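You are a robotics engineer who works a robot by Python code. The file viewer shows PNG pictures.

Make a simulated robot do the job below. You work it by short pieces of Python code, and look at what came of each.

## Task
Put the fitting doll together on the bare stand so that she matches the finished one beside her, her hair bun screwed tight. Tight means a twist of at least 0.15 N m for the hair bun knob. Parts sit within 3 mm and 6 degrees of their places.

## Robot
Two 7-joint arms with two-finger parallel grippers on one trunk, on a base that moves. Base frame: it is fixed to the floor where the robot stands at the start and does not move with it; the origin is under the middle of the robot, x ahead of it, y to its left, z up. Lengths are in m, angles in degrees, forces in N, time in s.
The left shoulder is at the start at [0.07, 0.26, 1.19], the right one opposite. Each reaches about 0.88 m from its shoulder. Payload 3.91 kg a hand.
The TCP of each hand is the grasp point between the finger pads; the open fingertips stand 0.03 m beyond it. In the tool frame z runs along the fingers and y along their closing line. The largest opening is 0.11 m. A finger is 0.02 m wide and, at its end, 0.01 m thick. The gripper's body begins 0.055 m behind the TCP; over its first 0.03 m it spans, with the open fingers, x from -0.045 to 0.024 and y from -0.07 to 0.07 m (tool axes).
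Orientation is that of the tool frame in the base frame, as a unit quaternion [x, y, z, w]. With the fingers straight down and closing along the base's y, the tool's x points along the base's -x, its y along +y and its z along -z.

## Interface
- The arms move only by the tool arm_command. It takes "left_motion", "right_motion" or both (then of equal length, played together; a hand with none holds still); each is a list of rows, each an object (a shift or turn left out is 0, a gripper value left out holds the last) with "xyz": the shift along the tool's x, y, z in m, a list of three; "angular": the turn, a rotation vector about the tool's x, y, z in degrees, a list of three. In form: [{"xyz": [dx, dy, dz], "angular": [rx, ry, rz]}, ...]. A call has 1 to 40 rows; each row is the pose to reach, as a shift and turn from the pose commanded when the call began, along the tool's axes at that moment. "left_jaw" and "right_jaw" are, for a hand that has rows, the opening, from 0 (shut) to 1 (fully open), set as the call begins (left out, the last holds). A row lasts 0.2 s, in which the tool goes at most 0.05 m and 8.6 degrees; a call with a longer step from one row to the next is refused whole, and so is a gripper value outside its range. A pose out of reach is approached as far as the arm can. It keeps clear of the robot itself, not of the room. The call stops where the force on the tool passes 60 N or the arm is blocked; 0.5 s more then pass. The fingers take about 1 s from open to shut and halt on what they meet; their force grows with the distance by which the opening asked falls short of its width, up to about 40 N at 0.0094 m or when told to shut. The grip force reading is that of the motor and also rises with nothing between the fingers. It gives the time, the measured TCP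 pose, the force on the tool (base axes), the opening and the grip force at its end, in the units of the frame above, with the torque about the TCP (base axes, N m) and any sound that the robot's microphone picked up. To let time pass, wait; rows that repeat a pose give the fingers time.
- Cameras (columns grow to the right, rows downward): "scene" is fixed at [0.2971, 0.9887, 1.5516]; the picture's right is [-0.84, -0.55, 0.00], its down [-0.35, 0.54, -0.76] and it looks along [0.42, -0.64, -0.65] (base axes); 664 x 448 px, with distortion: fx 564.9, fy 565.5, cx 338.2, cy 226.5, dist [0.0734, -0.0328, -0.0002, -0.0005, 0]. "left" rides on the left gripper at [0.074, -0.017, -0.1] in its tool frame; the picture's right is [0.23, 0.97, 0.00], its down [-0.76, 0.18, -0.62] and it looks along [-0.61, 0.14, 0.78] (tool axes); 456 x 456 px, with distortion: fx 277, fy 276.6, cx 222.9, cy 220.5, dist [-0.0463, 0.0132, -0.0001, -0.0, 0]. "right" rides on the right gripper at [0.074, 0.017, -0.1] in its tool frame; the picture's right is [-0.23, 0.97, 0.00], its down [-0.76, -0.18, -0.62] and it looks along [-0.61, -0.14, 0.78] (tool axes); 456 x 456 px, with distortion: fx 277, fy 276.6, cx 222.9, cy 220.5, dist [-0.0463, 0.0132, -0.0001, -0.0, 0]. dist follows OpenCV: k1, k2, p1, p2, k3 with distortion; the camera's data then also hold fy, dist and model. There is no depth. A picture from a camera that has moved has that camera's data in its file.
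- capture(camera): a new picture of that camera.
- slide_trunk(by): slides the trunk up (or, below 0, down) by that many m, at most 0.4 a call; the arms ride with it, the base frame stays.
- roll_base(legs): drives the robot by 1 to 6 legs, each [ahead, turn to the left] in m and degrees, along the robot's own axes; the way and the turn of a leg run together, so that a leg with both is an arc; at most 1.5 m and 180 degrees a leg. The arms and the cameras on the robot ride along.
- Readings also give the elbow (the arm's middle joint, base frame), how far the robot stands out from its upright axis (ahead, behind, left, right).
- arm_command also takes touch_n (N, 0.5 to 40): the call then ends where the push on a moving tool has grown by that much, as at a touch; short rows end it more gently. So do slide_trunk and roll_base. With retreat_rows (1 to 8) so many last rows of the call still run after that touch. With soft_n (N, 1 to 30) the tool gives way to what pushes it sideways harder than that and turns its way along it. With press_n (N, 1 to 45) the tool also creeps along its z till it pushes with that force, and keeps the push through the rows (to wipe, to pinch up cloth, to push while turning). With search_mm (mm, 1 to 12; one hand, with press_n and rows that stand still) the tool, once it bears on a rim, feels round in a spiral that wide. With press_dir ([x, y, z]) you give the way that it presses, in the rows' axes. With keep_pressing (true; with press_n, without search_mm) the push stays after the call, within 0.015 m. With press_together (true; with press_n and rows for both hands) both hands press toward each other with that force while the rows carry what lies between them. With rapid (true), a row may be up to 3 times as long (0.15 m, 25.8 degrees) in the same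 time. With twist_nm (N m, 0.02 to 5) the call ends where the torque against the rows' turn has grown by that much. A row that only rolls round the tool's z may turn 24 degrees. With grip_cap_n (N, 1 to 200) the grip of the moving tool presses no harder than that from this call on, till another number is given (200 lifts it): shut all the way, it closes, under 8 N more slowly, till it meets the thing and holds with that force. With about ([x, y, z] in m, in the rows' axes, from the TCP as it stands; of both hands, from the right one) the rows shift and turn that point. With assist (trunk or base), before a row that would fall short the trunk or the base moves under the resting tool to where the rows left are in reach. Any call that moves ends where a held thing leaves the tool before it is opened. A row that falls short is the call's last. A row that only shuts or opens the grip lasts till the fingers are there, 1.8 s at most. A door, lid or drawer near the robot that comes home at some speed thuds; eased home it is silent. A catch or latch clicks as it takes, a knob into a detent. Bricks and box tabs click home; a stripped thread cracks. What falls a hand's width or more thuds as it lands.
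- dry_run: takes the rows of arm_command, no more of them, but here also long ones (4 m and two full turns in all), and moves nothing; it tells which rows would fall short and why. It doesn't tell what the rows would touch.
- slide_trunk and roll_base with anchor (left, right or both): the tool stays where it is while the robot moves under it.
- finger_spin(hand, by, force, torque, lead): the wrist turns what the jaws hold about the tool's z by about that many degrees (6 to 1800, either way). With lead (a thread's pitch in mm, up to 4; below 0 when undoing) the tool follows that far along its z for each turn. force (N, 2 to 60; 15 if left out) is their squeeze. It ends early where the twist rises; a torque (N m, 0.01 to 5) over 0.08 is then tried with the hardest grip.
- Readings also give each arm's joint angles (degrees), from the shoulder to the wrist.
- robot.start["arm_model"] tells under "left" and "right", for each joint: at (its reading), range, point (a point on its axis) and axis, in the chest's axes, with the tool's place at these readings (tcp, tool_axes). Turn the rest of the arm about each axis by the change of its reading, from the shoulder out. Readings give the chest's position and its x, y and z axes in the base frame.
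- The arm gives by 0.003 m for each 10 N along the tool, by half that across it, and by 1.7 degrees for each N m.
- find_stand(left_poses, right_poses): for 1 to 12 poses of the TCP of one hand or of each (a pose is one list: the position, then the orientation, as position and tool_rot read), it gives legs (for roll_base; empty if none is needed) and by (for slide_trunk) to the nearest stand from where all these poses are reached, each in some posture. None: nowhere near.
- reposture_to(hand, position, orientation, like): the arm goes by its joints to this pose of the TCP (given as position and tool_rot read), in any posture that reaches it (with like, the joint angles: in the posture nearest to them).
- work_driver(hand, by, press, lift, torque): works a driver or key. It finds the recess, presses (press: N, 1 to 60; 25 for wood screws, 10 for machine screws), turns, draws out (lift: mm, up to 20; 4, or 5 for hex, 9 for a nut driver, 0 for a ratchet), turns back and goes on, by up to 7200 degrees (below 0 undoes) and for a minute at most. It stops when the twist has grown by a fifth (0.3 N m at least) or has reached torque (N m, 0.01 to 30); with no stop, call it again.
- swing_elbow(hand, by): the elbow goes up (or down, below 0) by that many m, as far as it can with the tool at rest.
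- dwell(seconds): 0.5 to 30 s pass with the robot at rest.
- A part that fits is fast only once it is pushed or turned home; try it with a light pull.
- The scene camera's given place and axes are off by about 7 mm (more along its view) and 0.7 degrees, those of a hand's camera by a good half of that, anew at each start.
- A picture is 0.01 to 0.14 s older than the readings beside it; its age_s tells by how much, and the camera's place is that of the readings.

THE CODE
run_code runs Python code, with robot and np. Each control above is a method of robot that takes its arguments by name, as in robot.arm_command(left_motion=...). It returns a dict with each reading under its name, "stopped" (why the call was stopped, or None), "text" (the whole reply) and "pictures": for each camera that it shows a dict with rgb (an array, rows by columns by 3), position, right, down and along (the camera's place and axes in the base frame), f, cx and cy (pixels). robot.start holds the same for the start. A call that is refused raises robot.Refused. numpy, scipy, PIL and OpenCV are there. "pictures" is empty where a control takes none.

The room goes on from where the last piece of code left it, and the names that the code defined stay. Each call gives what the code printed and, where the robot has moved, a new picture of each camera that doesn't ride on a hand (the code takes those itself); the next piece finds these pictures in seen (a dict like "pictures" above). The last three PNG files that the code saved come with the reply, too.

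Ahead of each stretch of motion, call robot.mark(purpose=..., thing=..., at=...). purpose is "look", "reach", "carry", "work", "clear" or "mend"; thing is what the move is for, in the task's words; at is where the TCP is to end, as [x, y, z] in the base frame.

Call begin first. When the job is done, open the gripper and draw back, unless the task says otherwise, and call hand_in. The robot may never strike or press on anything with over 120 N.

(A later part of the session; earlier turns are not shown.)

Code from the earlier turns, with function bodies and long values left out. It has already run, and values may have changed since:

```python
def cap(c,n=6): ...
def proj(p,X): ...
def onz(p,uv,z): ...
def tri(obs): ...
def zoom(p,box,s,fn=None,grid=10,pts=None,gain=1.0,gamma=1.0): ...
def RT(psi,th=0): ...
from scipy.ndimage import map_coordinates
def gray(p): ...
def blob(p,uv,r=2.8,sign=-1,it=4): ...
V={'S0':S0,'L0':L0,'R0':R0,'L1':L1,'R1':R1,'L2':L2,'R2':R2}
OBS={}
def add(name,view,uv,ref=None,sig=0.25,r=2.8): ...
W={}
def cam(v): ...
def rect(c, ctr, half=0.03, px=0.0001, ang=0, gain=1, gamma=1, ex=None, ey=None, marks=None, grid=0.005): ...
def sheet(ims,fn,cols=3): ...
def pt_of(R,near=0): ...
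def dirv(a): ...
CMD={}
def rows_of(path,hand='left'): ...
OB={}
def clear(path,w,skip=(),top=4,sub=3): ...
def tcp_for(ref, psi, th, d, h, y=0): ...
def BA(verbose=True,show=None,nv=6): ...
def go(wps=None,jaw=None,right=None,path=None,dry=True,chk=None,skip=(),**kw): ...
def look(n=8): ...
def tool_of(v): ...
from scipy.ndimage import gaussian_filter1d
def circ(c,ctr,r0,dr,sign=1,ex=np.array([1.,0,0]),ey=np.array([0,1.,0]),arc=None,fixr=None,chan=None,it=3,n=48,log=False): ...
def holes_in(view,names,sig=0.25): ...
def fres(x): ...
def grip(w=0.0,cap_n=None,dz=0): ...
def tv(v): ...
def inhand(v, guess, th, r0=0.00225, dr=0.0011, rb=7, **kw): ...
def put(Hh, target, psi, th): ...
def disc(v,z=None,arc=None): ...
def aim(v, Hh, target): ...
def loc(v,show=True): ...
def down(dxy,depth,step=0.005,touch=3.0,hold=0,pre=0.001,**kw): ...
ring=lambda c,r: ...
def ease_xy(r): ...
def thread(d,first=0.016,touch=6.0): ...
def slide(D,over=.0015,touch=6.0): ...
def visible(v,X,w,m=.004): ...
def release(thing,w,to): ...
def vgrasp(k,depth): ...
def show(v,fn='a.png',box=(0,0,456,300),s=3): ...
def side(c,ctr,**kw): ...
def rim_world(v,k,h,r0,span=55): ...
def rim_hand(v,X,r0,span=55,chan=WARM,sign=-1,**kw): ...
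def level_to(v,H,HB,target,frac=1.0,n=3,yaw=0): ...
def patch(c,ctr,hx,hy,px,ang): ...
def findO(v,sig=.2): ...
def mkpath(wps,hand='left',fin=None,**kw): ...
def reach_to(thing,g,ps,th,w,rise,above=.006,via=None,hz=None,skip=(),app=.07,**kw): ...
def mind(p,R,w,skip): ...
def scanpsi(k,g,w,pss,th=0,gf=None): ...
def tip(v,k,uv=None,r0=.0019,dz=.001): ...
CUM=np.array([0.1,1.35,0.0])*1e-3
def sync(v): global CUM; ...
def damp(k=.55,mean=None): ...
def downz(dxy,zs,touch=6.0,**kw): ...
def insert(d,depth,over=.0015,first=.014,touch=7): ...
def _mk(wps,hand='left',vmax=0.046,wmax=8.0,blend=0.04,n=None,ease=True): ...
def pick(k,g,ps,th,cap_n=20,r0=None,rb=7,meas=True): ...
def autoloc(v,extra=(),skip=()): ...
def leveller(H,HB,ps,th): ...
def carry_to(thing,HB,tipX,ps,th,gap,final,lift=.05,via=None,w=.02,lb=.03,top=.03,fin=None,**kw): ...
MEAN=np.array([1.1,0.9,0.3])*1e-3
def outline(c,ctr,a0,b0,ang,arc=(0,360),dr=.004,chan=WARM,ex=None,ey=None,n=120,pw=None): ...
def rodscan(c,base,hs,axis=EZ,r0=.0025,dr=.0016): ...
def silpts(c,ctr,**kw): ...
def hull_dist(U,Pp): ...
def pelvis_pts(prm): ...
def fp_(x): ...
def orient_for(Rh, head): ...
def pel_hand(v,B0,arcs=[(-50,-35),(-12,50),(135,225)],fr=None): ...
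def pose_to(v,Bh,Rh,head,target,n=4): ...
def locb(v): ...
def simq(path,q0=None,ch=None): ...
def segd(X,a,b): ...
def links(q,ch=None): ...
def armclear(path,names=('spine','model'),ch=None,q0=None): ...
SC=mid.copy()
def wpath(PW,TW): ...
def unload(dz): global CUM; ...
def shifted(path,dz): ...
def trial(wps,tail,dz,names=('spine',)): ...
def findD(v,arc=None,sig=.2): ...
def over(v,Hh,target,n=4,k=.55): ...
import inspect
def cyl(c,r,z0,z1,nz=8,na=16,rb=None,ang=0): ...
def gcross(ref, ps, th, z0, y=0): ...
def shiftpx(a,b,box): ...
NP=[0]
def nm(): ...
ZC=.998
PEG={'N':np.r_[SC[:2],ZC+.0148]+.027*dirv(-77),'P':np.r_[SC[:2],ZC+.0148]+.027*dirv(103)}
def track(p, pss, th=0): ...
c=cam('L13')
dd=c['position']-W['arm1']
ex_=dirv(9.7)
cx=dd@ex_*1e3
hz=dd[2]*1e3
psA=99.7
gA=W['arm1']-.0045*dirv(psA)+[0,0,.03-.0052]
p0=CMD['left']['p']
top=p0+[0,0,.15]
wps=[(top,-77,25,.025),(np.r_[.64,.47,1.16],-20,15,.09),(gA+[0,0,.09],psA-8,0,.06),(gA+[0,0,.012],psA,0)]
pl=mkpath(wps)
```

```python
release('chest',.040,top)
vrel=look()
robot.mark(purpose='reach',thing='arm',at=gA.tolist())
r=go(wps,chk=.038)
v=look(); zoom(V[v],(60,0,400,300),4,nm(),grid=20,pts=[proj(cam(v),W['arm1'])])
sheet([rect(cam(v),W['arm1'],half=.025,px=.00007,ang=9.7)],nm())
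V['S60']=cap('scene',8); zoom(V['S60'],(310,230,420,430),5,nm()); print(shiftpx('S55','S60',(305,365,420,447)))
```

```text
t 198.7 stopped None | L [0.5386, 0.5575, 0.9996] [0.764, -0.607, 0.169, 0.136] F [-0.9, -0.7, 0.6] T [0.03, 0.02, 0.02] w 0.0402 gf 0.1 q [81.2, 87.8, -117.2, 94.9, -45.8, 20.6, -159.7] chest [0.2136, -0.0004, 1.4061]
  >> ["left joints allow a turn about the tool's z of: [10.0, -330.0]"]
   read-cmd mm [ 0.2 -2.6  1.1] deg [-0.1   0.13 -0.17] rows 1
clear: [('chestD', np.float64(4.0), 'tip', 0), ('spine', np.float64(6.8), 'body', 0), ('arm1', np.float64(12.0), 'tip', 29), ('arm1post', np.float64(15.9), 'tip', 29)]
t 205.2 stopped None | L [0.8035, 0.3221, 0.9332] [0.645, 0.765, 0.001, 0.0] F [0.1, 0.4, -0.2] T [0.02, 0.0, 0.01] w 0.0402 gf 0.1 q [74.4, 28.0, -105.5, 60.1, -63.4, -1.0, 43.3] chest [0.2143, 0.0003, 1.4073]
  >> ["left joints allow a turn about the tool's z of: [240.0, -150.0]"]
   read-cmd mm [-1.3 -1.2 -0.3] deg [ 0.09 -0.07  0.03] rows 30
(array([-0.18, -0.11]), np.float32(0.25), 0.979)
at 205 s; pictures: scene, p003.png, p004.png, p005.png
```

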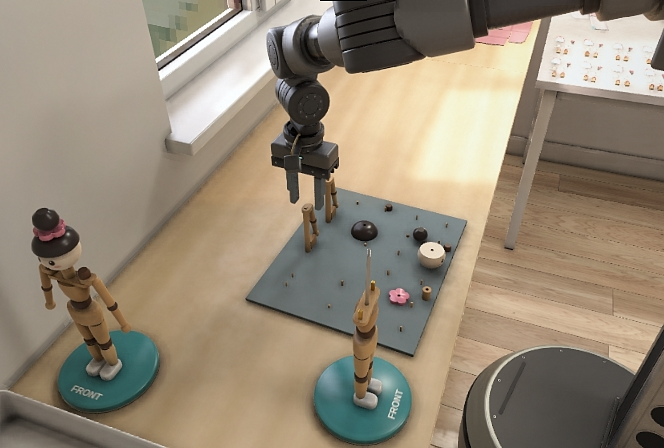

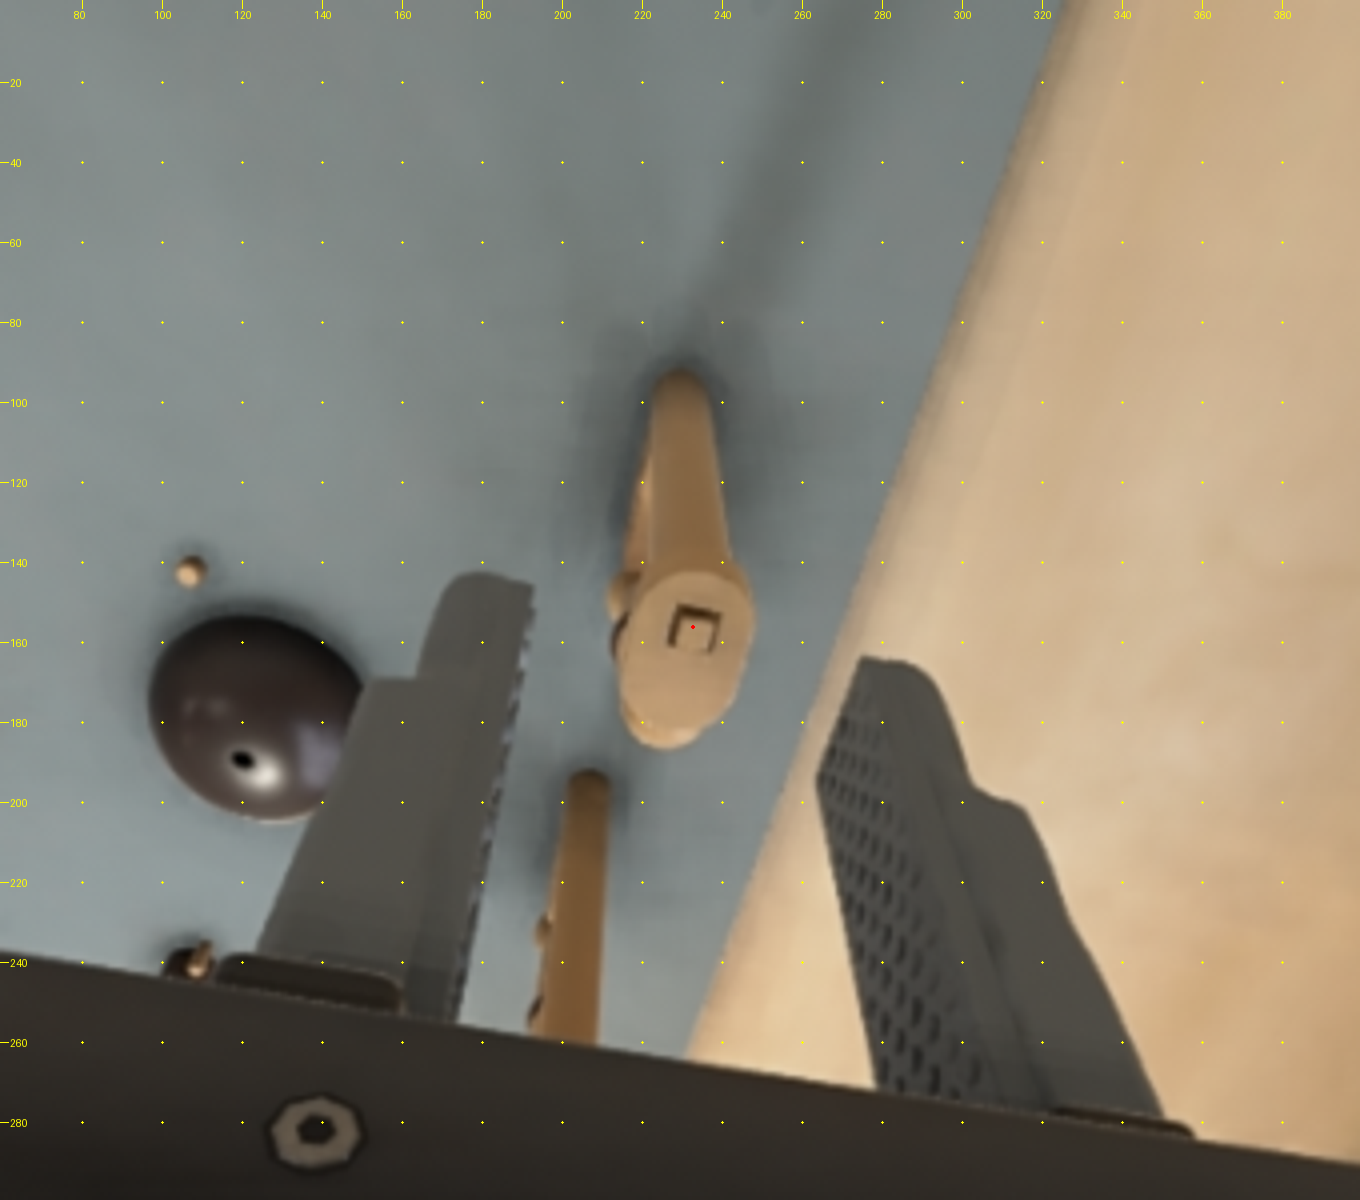

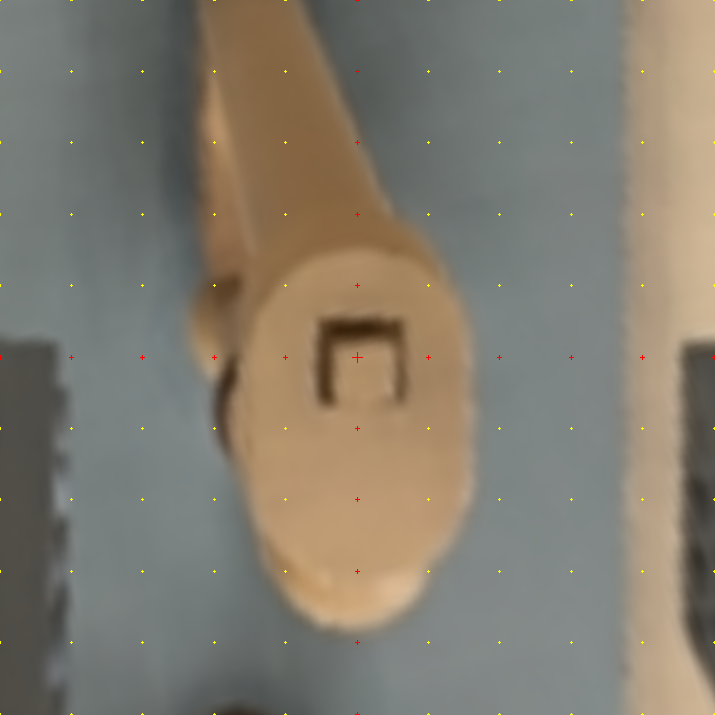

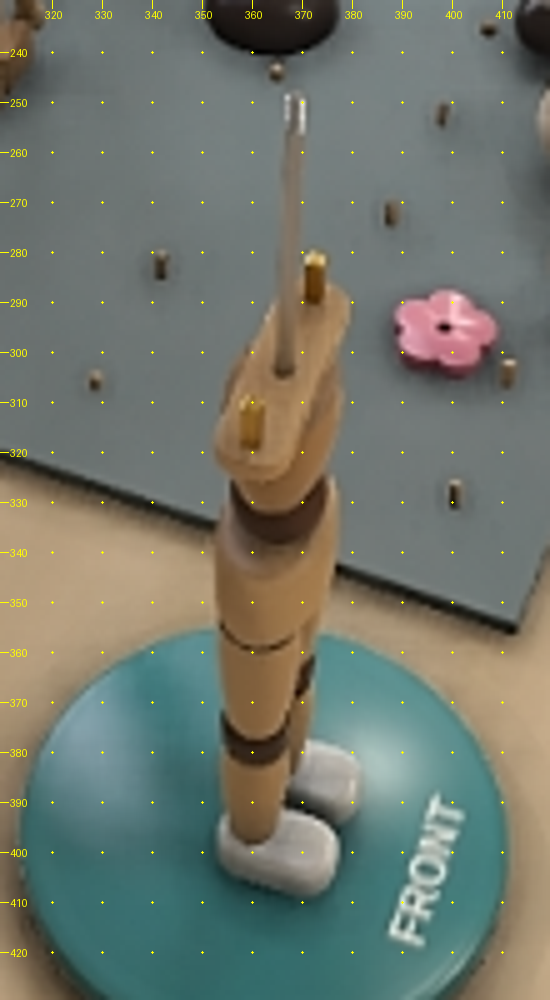

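```python
def sq(c,ctr,ang,half=.003,ex=None,ey=None,sign=1,dr=.0012,sides=(0,1,2,3),span=.55,chan=None,it=3,fixh=False,quiet=False):
    # fit a square (centre, yaw, half sizes) to edges in the plane through ctr
    g=gray(c) if chan is None else c['f32']@np.array(chan,float); ctr=np.array(ctr,float)
    if ex is None: ex,ey=np.array([1.,0,0]),np.array([0,1.,0])
    hs=np.ones(4)*half
    for _ in range(it):
        offs=[];sl=[]
        for s in range(4):
            if s not in sides: offs.append(np.nan); continue
            a=np.radians(ang+90*s); n_=np.cos(a)*ex+np.sin(a)*ey; t_=-np.sin(a)*ex+np.cos(a)*ey
            ts=np.linspace(-span,span,9)*half; rs=np.arange(half-dr,half+dr,2.5e-5)
            uv=proj(c,(ctr+ts[:,None,None]*t_+rs[None,:,None]*n_).reshape(-1,3)); I=map_coordinates(g,[uv[:,1],uv[:,0]],order=3,mode='nearest').reshape(len(ts),-1)
            G=gaussian_filter1d(I,4,axis=1,order=1,mode='nearest'); G=G*sign if sign else np.abs(G); rr=rs[G.argmax(1)]; k=np.polyfit(ts,rr,1); offs.append(np.median(rr)); sl.append(k[0])
        o=np.array(offs); a=np.radians(ang); e1=np.cos(a)*ex+np.sin(a)*ey; e2=-np.sin(a)*ex+np.cos(a)*ey
        f=lambda p,m:(p-m)/2 if np.isfinite(p+m) else (p-half if np.isfinite(p) else half-m)
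        ctr=ctr+f(o[0],o[2])*e1+f(o[1],o[3])*e2
    if not quiet: print('sq',np.round(ctr*1e3,2),'halves',np.round(o*1e3,2),'slopes deg',np.round(-np.degrees(sl),1))
    return ctr
v61=v
X13=sq(cam('L13'),W['arm1'],9.7); add('arm1','L13',proj(cam('L13'),X13),sig=.4)
X=sq(cam(v),W['arm1'],9.7,sides=(0,1,2)); add('arm1',v,proj(cam(v),X),sig=.3)
add('hair',v,proj(cam(v),W['hair']),ref=-1,sig=.3,r=3.5)
loc(v); print(tri([cam('L13'),cam(v)],[OBS['arm1']['L13'][0],OBS['arm1'][v][0]]) if False else '')
sync(v)
thA=26
def gplate(hole,ps,th,back=.0045,depth=.0055): return hole-back*dirv(ps)-[0,0,depth]-RT(ps,th)@np.array([0,0,.03])
gA=gplate(W['arm1'],psA,thA)
def swing(g,ps,th,n=5,about=np.array([0,0,.03])):
    c=CMD['left']; ps0,th0=pt_of(c['R'],c['psi']); a0=c['p']+c['R']@about; a1=g+RT(ps,th)@about; out=[]
    fs=np.cumsum([.6,1,1,1,.7,.3,.08] if n==5 else np.ones(n)); fs/=fs[-1]
    for f in fs:
        R=RT(ps0+(ps-ps0)*f,th0+(th-th0)*f); out.append((a0+(a1-a0)*f-R@about,R,ps0+(ps-ps0)*f))
    return out
pl=swing(gA+.5*(CUM-MEAN)*[1,1,1],psA,thA); S=armclear(pl)
r=go(path=pl,jaw=.028,chk=.028)
v=look(); zoom(V[v],(60,0,400,300),4,nm(),grid=20,pts=[proj(cam(v),W['arm1'])])
sheet([rect(cam(v),W['arm1'],half=.025,px=.00007,ang=9.7)],nm())
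```

```text
sq [804.05 327.78 896.68] halves [3.18 3.   3.2  3.  ] slopes deg [-5.7 -1.9 -0.1 -1.4]
sq [804.4  327.46 896.68] halves [3.18 3.   3.15  nan] slopes deg [ 2.5  0.1 -0.8]
loc L61 [-0.34  0.24 -0.   -0.    0.01 -0.  ] {'hair': [-0.0, 0.1], 'arm1': [0.0, -0.1]}

sync L61 [-0.23 -1.64 -0.86] cum [ 0.4  1.  -0.7] [99.71  0.15]
arm clear {'spine': (205, 'upper', 0), 'model': (314, 'wr', 0)} end q [  72.    6. -120.   35.  -75.   -4.   47.] min margin 9 err 0.0 elbow [0.64 0.27 1.28]
clear: [('arm1', np.float64(4.6), 'tip', 2), ('arm1post', np.float64(6.1), 'tip', 5), ('arm2', np.float64(51.1), 'body', 6), ('arm2post', np.float64(56.0), 'body', 6)]
t 206.8 stopped None | L [0.8055, 0.3083, 0.9194] [0.628, 0.746, 0.142, -0.171] F [-0.5, 0.5, 0.2] T [0.02, 0.04, -0.01] w 0.0278 gf 0.0 q [71.9, 5.5, -117.7, 33.8, -76.4, -5.7, 45.0] chest [0.2142, 0.0001, 1.4073]
  >> ["left joints allow a turn about the tool's z of: [230.0, -140.0]"]
   read-cmd mm [-1.2 -2.1  1.8] deg [-0.34  0.11  0.16] rows 7
at 207 s; pictures: scene, p006.png, p007.png
```

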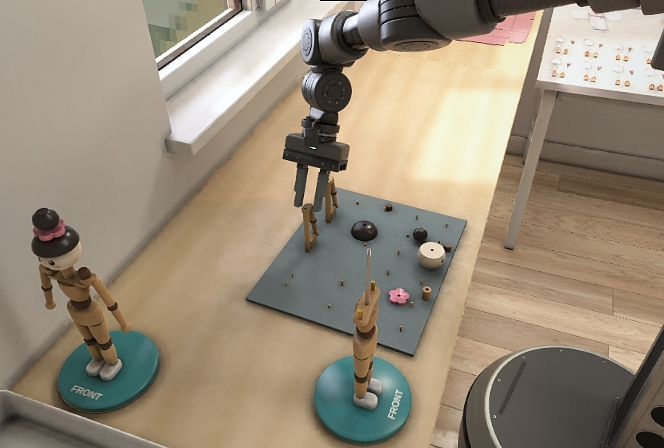

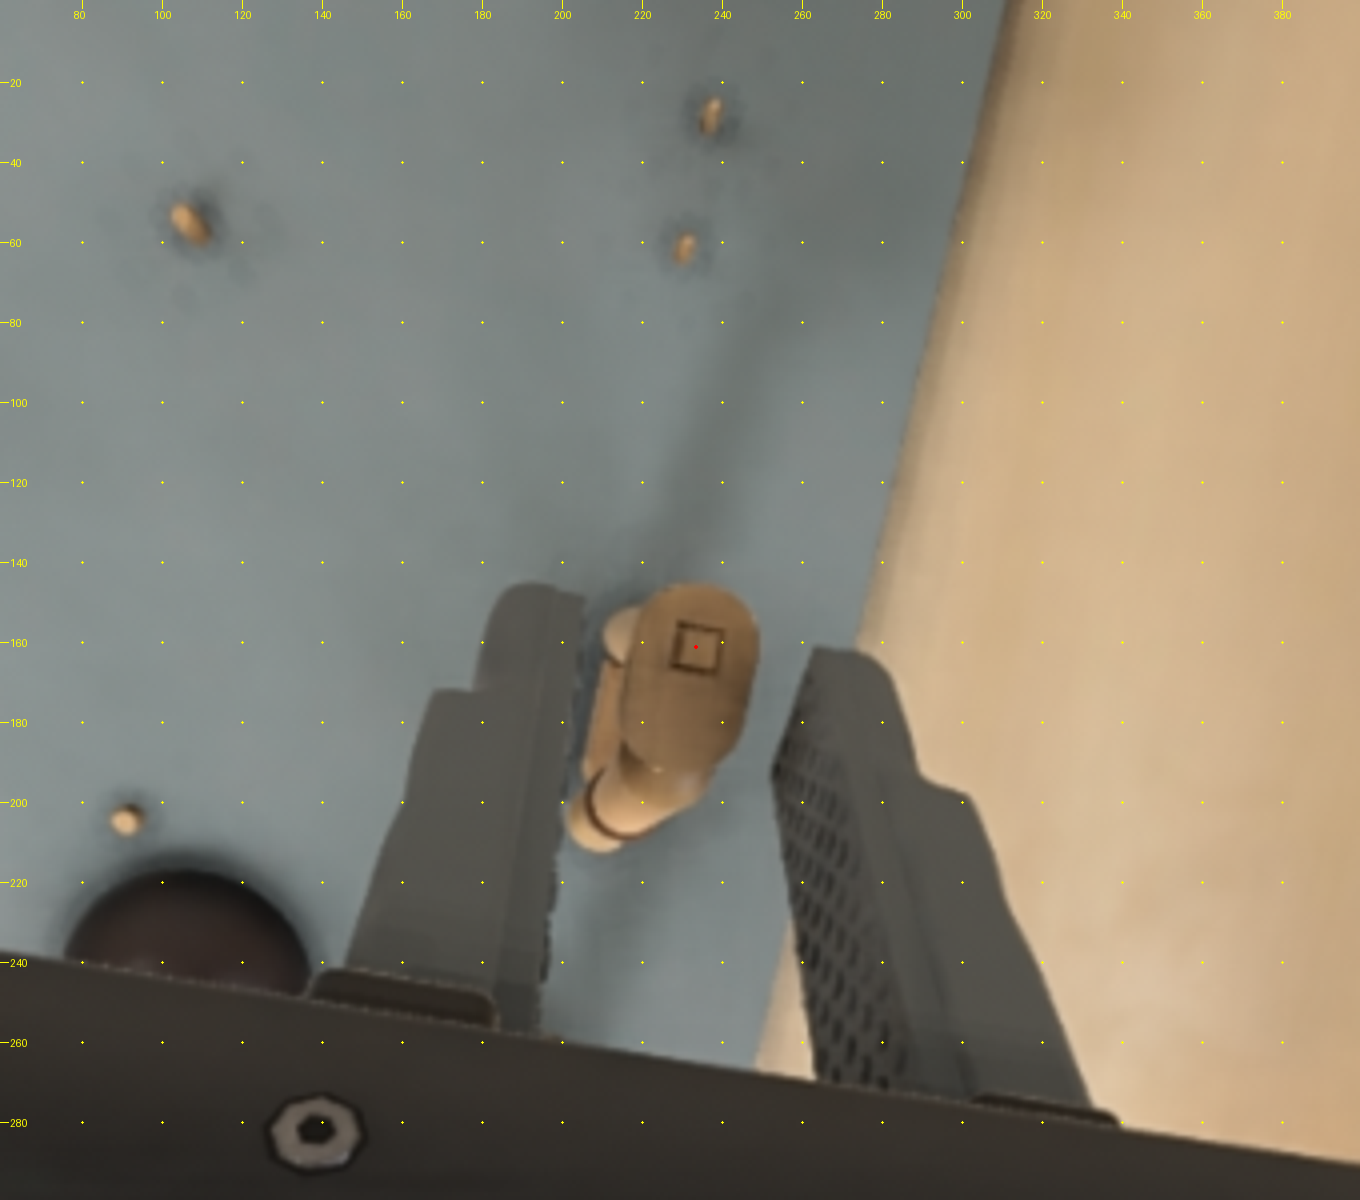

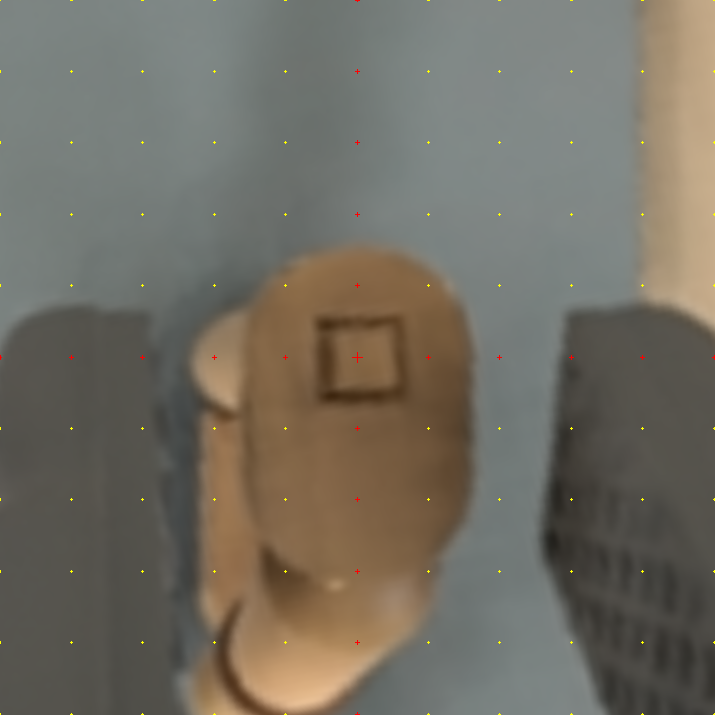

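```python
X=sq(cam(v),W['arm1'],9.7); add('arm1',v,proj(cam(v),X),sig=.3); loc(v); sync(v)
print('to grasp',np.round((gA-CMD['left']['p'])*1e3,2))
d=(gA-CMD['left']['p'])*[.6,.6,.7]; c_=CMD['left']
r=go(path=[(c_['p']+d,c_['R'],c_['psi'])],jaw=0,dry=False,grip_cap_n=25)
v=look(); t=tv(v)
def axes(th): 
    s,c=np.sin(np.radians(th)),np.cos(np.radians(th)); return np.array([c,0,s]),np.array([0,-1.,0]),np.array([s,0,-c])
ex,ey,up=axes(thA)
X=sq(cam(v),W['arm1'],9.7); add('arm1',v,proj(cam(v),X),sig=.3); loc(v); sync(v)
p,R=tool_of(v); G=R.T@(W['arm1']-p); G0=RT(psA,thA).T@(W['arm1']-gA); print('G',G*1e3,'planned',G0*1e3)
H=sq(t,G,0,ex=ex,ey=ey); vA=v
sheet([rect(t,H,half=.025,px=.00007,ex=-ey,ey=ex)],nm())
```

```text
sq [804.37 327.59 896.68] halves [3.13 3.   3.15 3.  ] slopes deg [3.4 1.2 0.7 0.3]
loc L62 [-0.3   0.13 -0.04  0.    0.    0.  ] {'arm1': [-0.0, -0.0]}
sync L62 [ 0.19 -1.02  1.85] cum [ 0.6 -0.1  1.1] [99.89 25.83]
to grasp [ 0.16  0.99 -1.35]
t 207.7 stopped None | L [0.8061, 0.3099, 0.9176] [0.628, 0.746, 0.143, -0.172] F [-0.2, -0.7, -0.2] T [0.0, -0.01, 0.01] w 0.0153 gf 22.8 q [71.7, 5.3, -118.0, 32.9, -76.2, -5.4, 44.5] chest [0.2142, 0.0003, 1.4073]
  >> ["left joints allow a turn about the tool's z of: [230.0, -150.0]"]
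   read-cmd mm [-0.9 -0.  -0.9] deg [-0.19  0.12  0.15] rows 1
sq [804.61 328.06 896.68] halves [3.08 2.75 3.08 2.75] slopes deg [11.8  0.8 -1.4  9.6]
loc L63 [-0.52 -0.32 -0.07 -0.    0.01 -0.  ] {'arm1': [-0.0, 0.0]}
sync L63 [-0.21  0.71 -1.25] cum [ 0.4  0.6 -0.1] [99.8  25.97]
G [ 6.5194  0.2765 26.1141] planned [ 6.4556  0.     27.0293]
sq [ 6.53  0.3  26.12] halves [2.75 3.08 2.75 3.08] slopes deg [ 0.8 -1.9  9.5 11.5]
at 208 s; pictures: scene, p008.png
```

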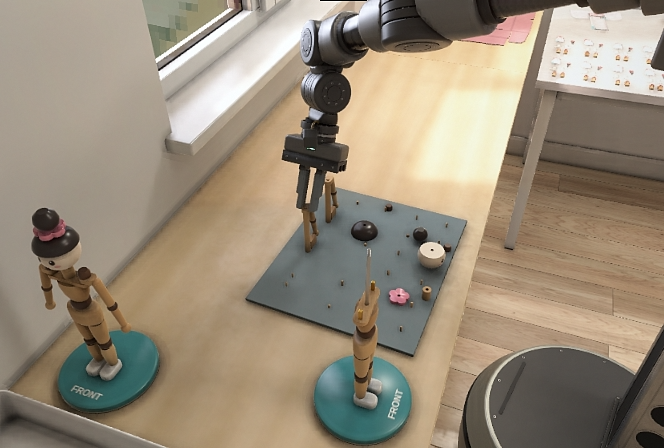

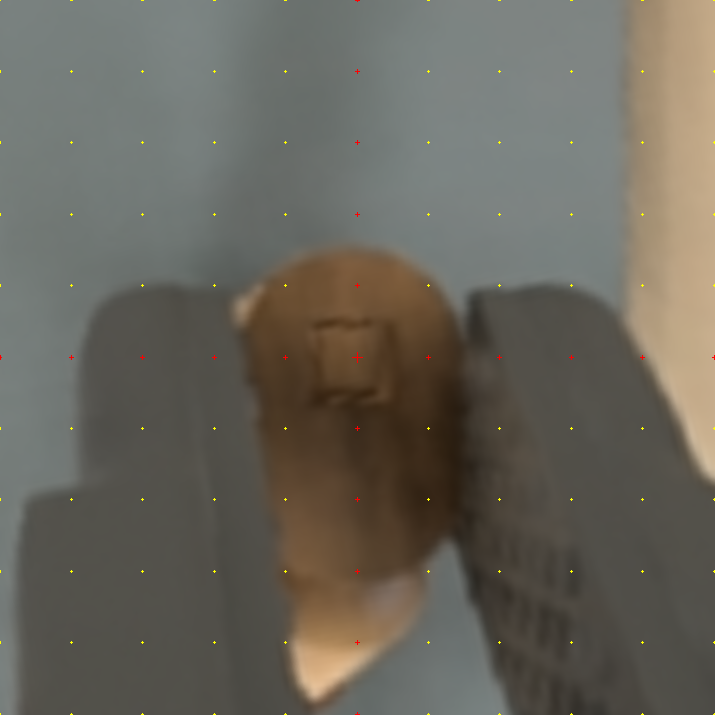

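```python
H=np.array([6.53e-3,0.05e-3,26.12e-3]); TH=.0074; HB=H-up*TH
OB.pop('arm1'); psN=103.1
p0=CMD['left']['p']; Rf=RT(psN,thA); hov=PEG['N']+[0,0,.004]-Rf@HB+(CUM-MEAN)*[1,1,.5]
wps=[(p0+[0,0,.07],psA,thA,.045),(np.r_[p0[:2]+(hov-p0)[:2]*.5+[0,-.02],hov[2]+.035],psN,thA,.1),(hov+[0,0,.022],psN,thA,.018),(hov,psN,thA)]
pl=mkpath(wps); clear(pl,.016); S=armclear(pl); print(len(pl))
for p,R,q in pl: print(np.round((p+R@HB-PEG['N'])*1e3),end=' ')
fin=[(hov-[0,0,.0188],Rf,psN)]; clear(fin,.016)
robot.mark(purpose='carry',thing='arm',at=fin[0][0].tolist())
r=go(path=pl)
v=look(); zoom(V[v],(120,40,360,280),5,nm(),grid=20,pts=proj(cam(v),[PEG['N'],PEG['P'],W['st']]))
sheet([rect(tv(v),H,half=.025,px=.00007,ex=-ey,ey=ex),rect(cam(v),np.r_[SC[:2],ZC],half=.04,px=.00011,ang=13.1)],nm())
```

```text
clear: [('chestD', np.float64(7.2), 'tip', 12), ('arm1post', np.float64(10.0), 'tip', 0), ('spine', np.float64(20.4), 'tip', 11), ('waistb', np.float64(63.7), 'tip', 12)]
arm clear {'spine': (73, 'fl', 12), 'model': (331, 'fl', 8)} end q [ 100.   57. -138.  122.  -79.  -21.   79.] min margin 0 err 3.0 elbow [0.51 0.57 1.43]
13
[ 257. -198. -110.] [ 256. -197.  -79.] [ 237. -185.  -41.] [ 204. -166.  -16.] [ 171. -145.    6.] [ 137. -121.   23.] [102. -94.  31.] [ 68. -64.  33.] [ 35. -34.  29.] [ 11. -11.  27.] [-0. -1. 15.] [-1. -0.  6.] [-1. -0.  4.] clear: [('chestD', np.float64(-0.0), 'tip', 0), ('spine', np.float64(20.4), 'tip', 0), ('waistb', np.float64(46.9), 'tip', 0), ('hips', np.float64(56.5), 'tip', 0)]
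t 210.6 stopped None | L [0.5488, 0.51, 1.0453] [0.605, 0.764, 0.141, -0.177] F [0.2, -0.4, 0.1] T [0.0, -0.03, 0.0] w 0.0152 gf 22.3 q [103.2, 56.1, -141.3, 122.9, -77.8, -20.7, 79.7] chest [0.2141, -0.0002, 1.4025]
  >> ["left joints allow a turn about the tool's z of: [250.0, -90.0]"]
   read-cmd mm [-0.7  1.3  0.7] deg [ 0.16 -0.04  0.13] rows 13
at 211 s; pictures: scene, p009.png, p010.png
```

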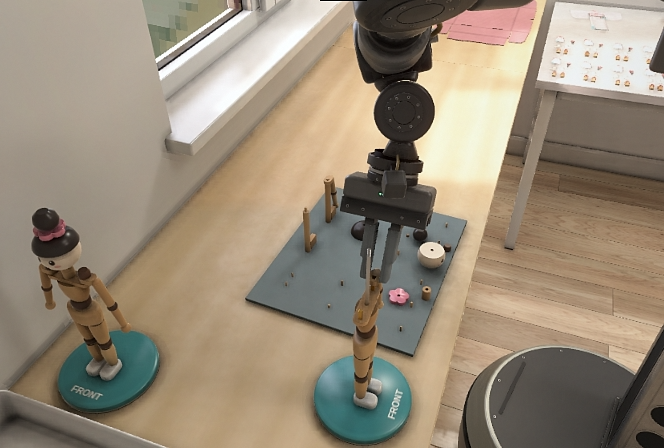

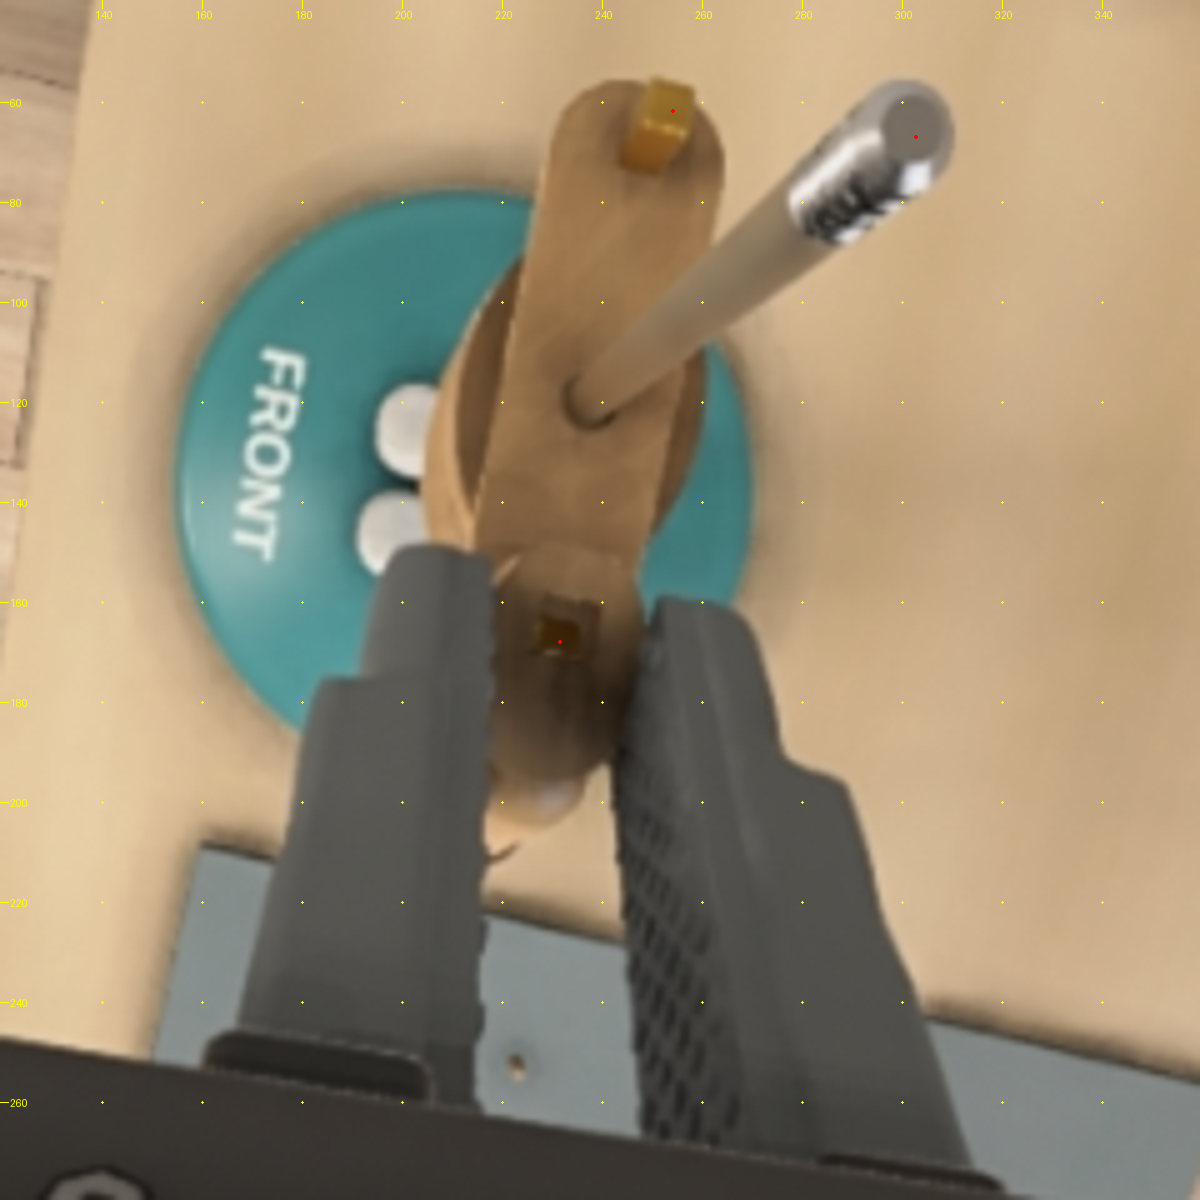

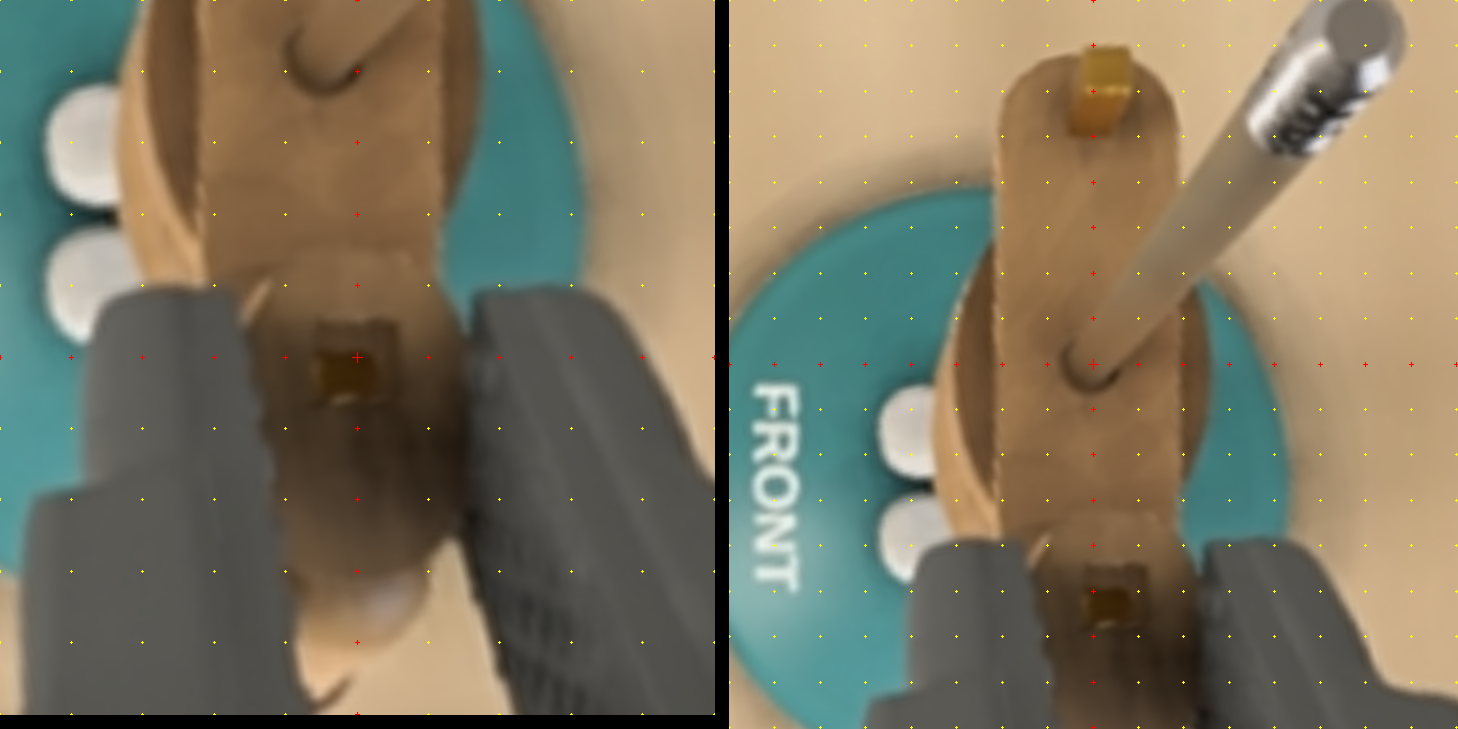

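```python
add('st',v,(302.5,64.8),sig=.3); findD(v); findO(v); loc(v); p,R=tool_of(v); t=tv(v); c=cam(v)
Pp=sq(c,PEG['P'],13.1,half=.0025,sign=0,dr=.0009,chan=[1,1,-2.5],sides=(0,1,2))
print('P peg',np.round((Pp-PEG['P'])*1e3,2))
Ch,r_,e=circ(c,np.r_[SC[:2],ZC],.0031,.001,arc=[(170,330)],fixr=.00315); print('chest hole',np.round((Ch-np.r_[W['st'][:2],ZC])*1e3,2),e)
gap=(p+R@HB)[2]-PEG['N'][2]; print('gap',gap*1e3)
Pt=R.T@(PEG['N']-p)
sheet([rect(t,H,half=.008,px=.000025,ex=-ey,ey=ex,gain=2.5,grid=.001),rect(t,H-up*(TH+gap),half=.008,px=.000025,ex=-ey,ey=ex,gain=2.5,grid=.001,marks=[Pt]),rect(c,PEG['P'],half=.008,px=.000025,ang=13.1,gain=1.3,grid=.001)],nm())
```

```text
disc L64 29 [-0.79 -0.09  0.  ] r 74.76 e 0.05
O match 0.94 loc L64 [ 0.36 -0.08 -0.8   0.02 -0.05 -0.  ] {'O': [0.1, -0.0], 'st': [-0.1, 0.0], 'disc': [0.1, -0.0]}
sq [ 534.05  578.01 1012.8 ] halves [2.3  2.53 2.33  nan] slopes deg [-7.4  1.1 -8.4]
P peg [-0.2  -0.41  0.  ]
chest hole [ 0.2  -0.27  0.  ] 0.04311181407792707
gap 4.068491492081661
at 211 s; pictures: p011.png
```

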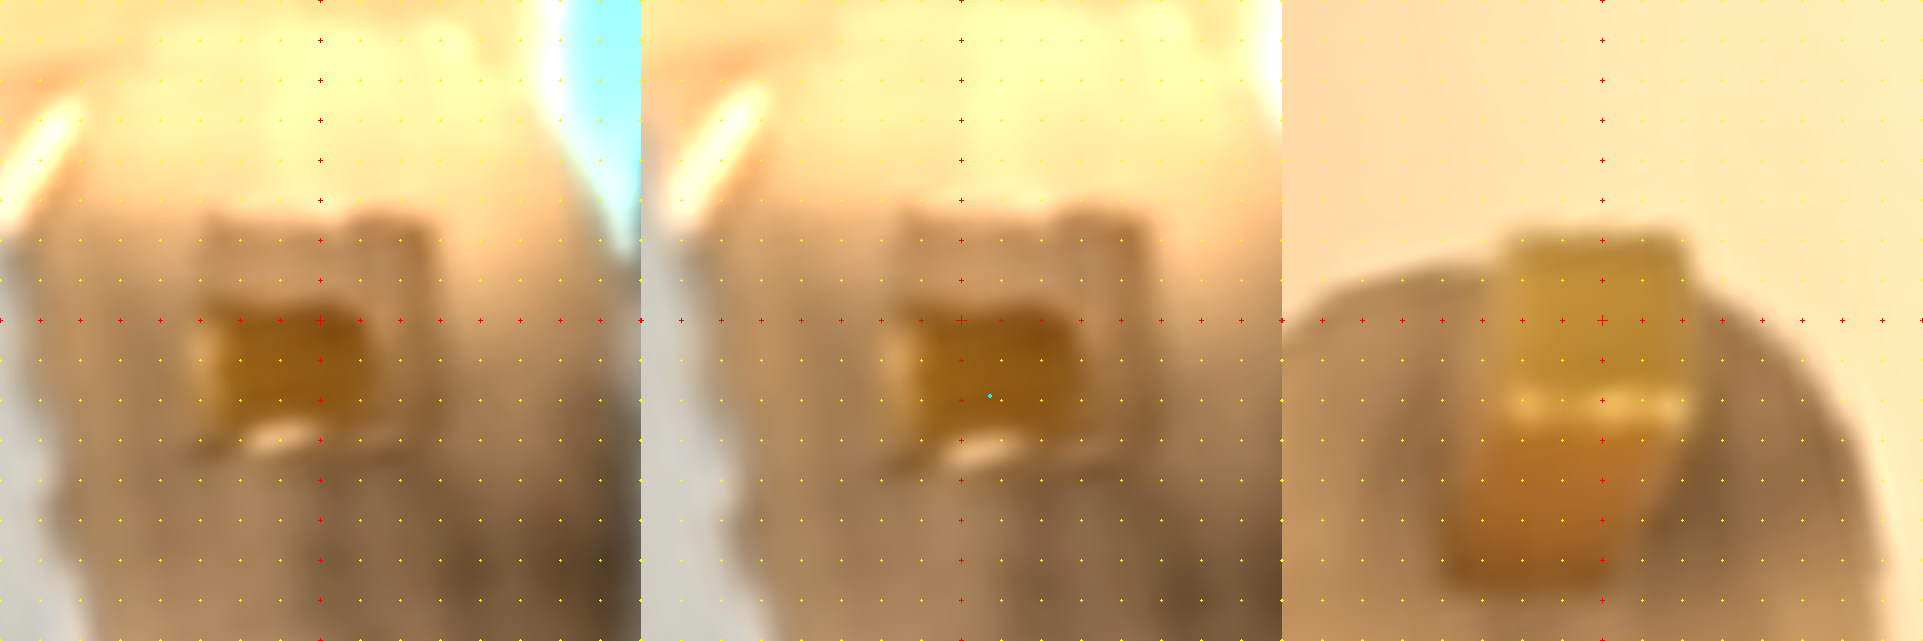

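```python
H=H-.0004*ex+.0001*ey; HB=H-up*TH
sync(v)
PEG['N']=PEG['N']+(-.05e-3)*dirv(13)-.1e-3*dirv(103)
d=aim(v,HB,PEG['N']+[0,0,.0012]); print(d*1e3,damp()*1e3)
c_=CMD['left']; dd=d+damp(.3)
r=go(path=[(c_['p']+dd*[.8,.8,.5],c_['R'],c_['psi']),(c_['p']+dd,c_['R'],c_['psi'])],dry=False)
def pegview(key):
    v=look(); c=cam(v); t=tv(v)
    X,r_,e=circ(c,onz(c,blob(V[v],proj(c,W['st']),9,-1,it=0),W['st'][2]),.0016,.0009,sign=0); 
    findD(v); findO(v); loc(v,False); c=cam(v); p,R=tool_of(v); gap=(p+R@HB)[2]-PEG[key][2]; Pt=R.T@(PEG[key]-p); print('gap',gap*1e3,'aim',aim(v,HB,PEG[key])*1e3)
    sheet([rect(t,H,half=.008,px=.000025,ex=-ey,ey=ex,gain=2.2,grid=.001),rect(t,H-up*(TH+gap),half=.008,px=.000025,ex=-ey,ey=ex,gain=2.2,grid=.001,marks=[Pt]),rect(c,W['st'],half=.008,px=.000025,ang=CMD['left']['psi']-90,grid=.001)],nm())
    return v
v=pegview('N')
```

```text
sync L64 [-0.36  1.8   0.18] cum [0.  2.4 0.1] [103.25  26.28]
[ 1.1149 -1.3688 -2.8664] [-0.5984  0.8487  0.    ]
t 211.1 stopped None | L [0.5498, 0.5076, 1.0414] [0.605, 0.763, 0.141, -0.177] F [-0.2, 0.7, -0.1] T [-0.01, 0.0, -0.02] w 0.0152 gf 22.5 q [102.5, 55.6, -141.1, 122.5, -77.5, -20.8, 79.8] chest [0.214, -0.0002, 1.4025]
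  >> ["left joints allow a turn about the tool's z of: [250.0, -90.0]"]
   read-cmd mm [-0.2 -2.  -0.5] deg [ 0.17 -0.02  0.06] rows 2
disc L65 29 [-0.41 -1.42  0.  ] r 74.54 e 0.05
O match 0.94 gap 0.8068481543044292 aim [ 0.0443  0.4326 -0.8068]
at 211 s; pictures: scene, p012.png
```

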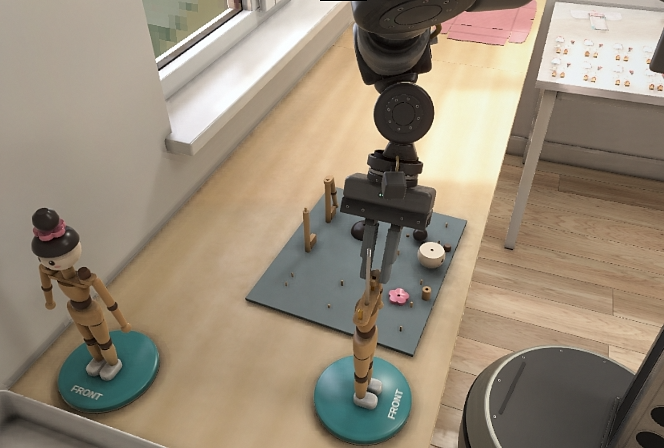

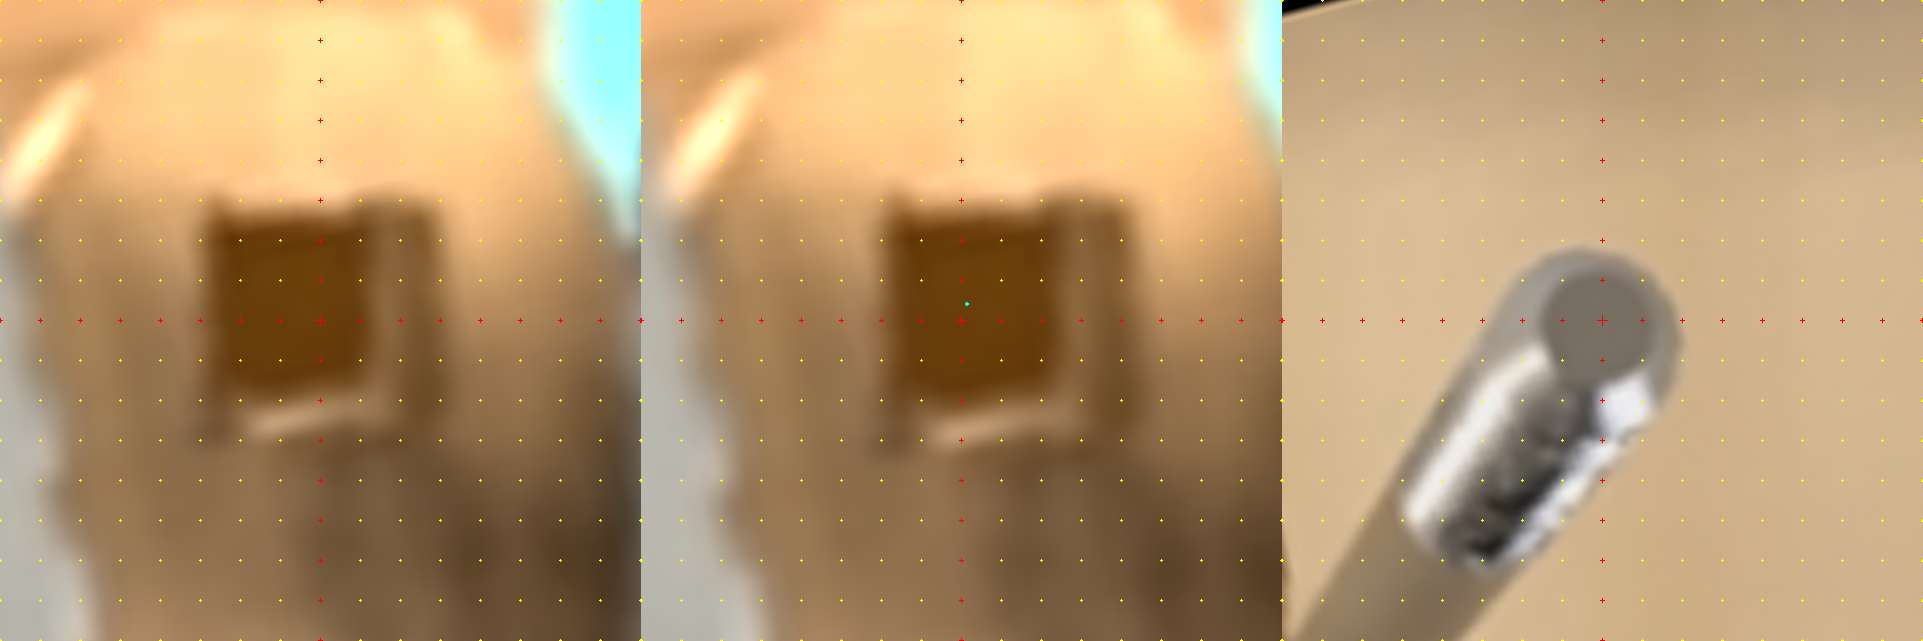

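```python
sync(v); d=aim(v,HB,PEG['N'])*[.8,.8,1]+damp(.2); print(d*1e3)
zs=[.0003,.001,.002,.004,.007,.010,.013,.015,.016,.0165]
r=downz(d,zs,touch=6)
v=look(); findD(v); findO(v); loc(v); p,R=tool_of(v); print('plate bottom above chest',((p+R@HB)[2]-ZC)*1e3)
zoom(V[v],(140,60,340,240),5,nm(),grid=20)
V['S66']=cap('scene',8); zoom(V['S66'],(330,240,410,350),8,nm())
```

```text
sync L65 [ 0.24 -0.89 -0.38] cum [ 0.2  1.6 -0.3] [103.09  26.25]
[-0.1351  0.4764 -0.8068]
t 213.3 stopped None | L [0.5502, 0.507, 1.0267] [0.605, 0.763, 0.144, -0.178] F [1.5, 1.0, 4.8] T [0.15, 0.02, -0.04] w 0.0152 gf 22.4 q [99.6, 54.7, -140.8, 120.7, -76.0, -22.4, 79.6] chest [0.2136, -0.0002, 1.4023]
  >> ["left joints allow a turn about the tool's z of: [250.0, -90.0]"]
   read-cmd mm [ 0.1 -2.1  1.7] deg [ 0.51 -0.14  0.02] rows 10
disc L66 29 [0.47 1.33 0.  ] r 74.63 e 0.05
O match 0.94 loc L66 [-0.39 -1.19 -0.02 -0.02  0.01  0.  ] {'O': [-0.1, 0.1], 'disc': [-0.0, -0.0]}
plate bottom above chest 1.4616111694937262
at 213 s; pictures: scene, p013.png, p014.png
```

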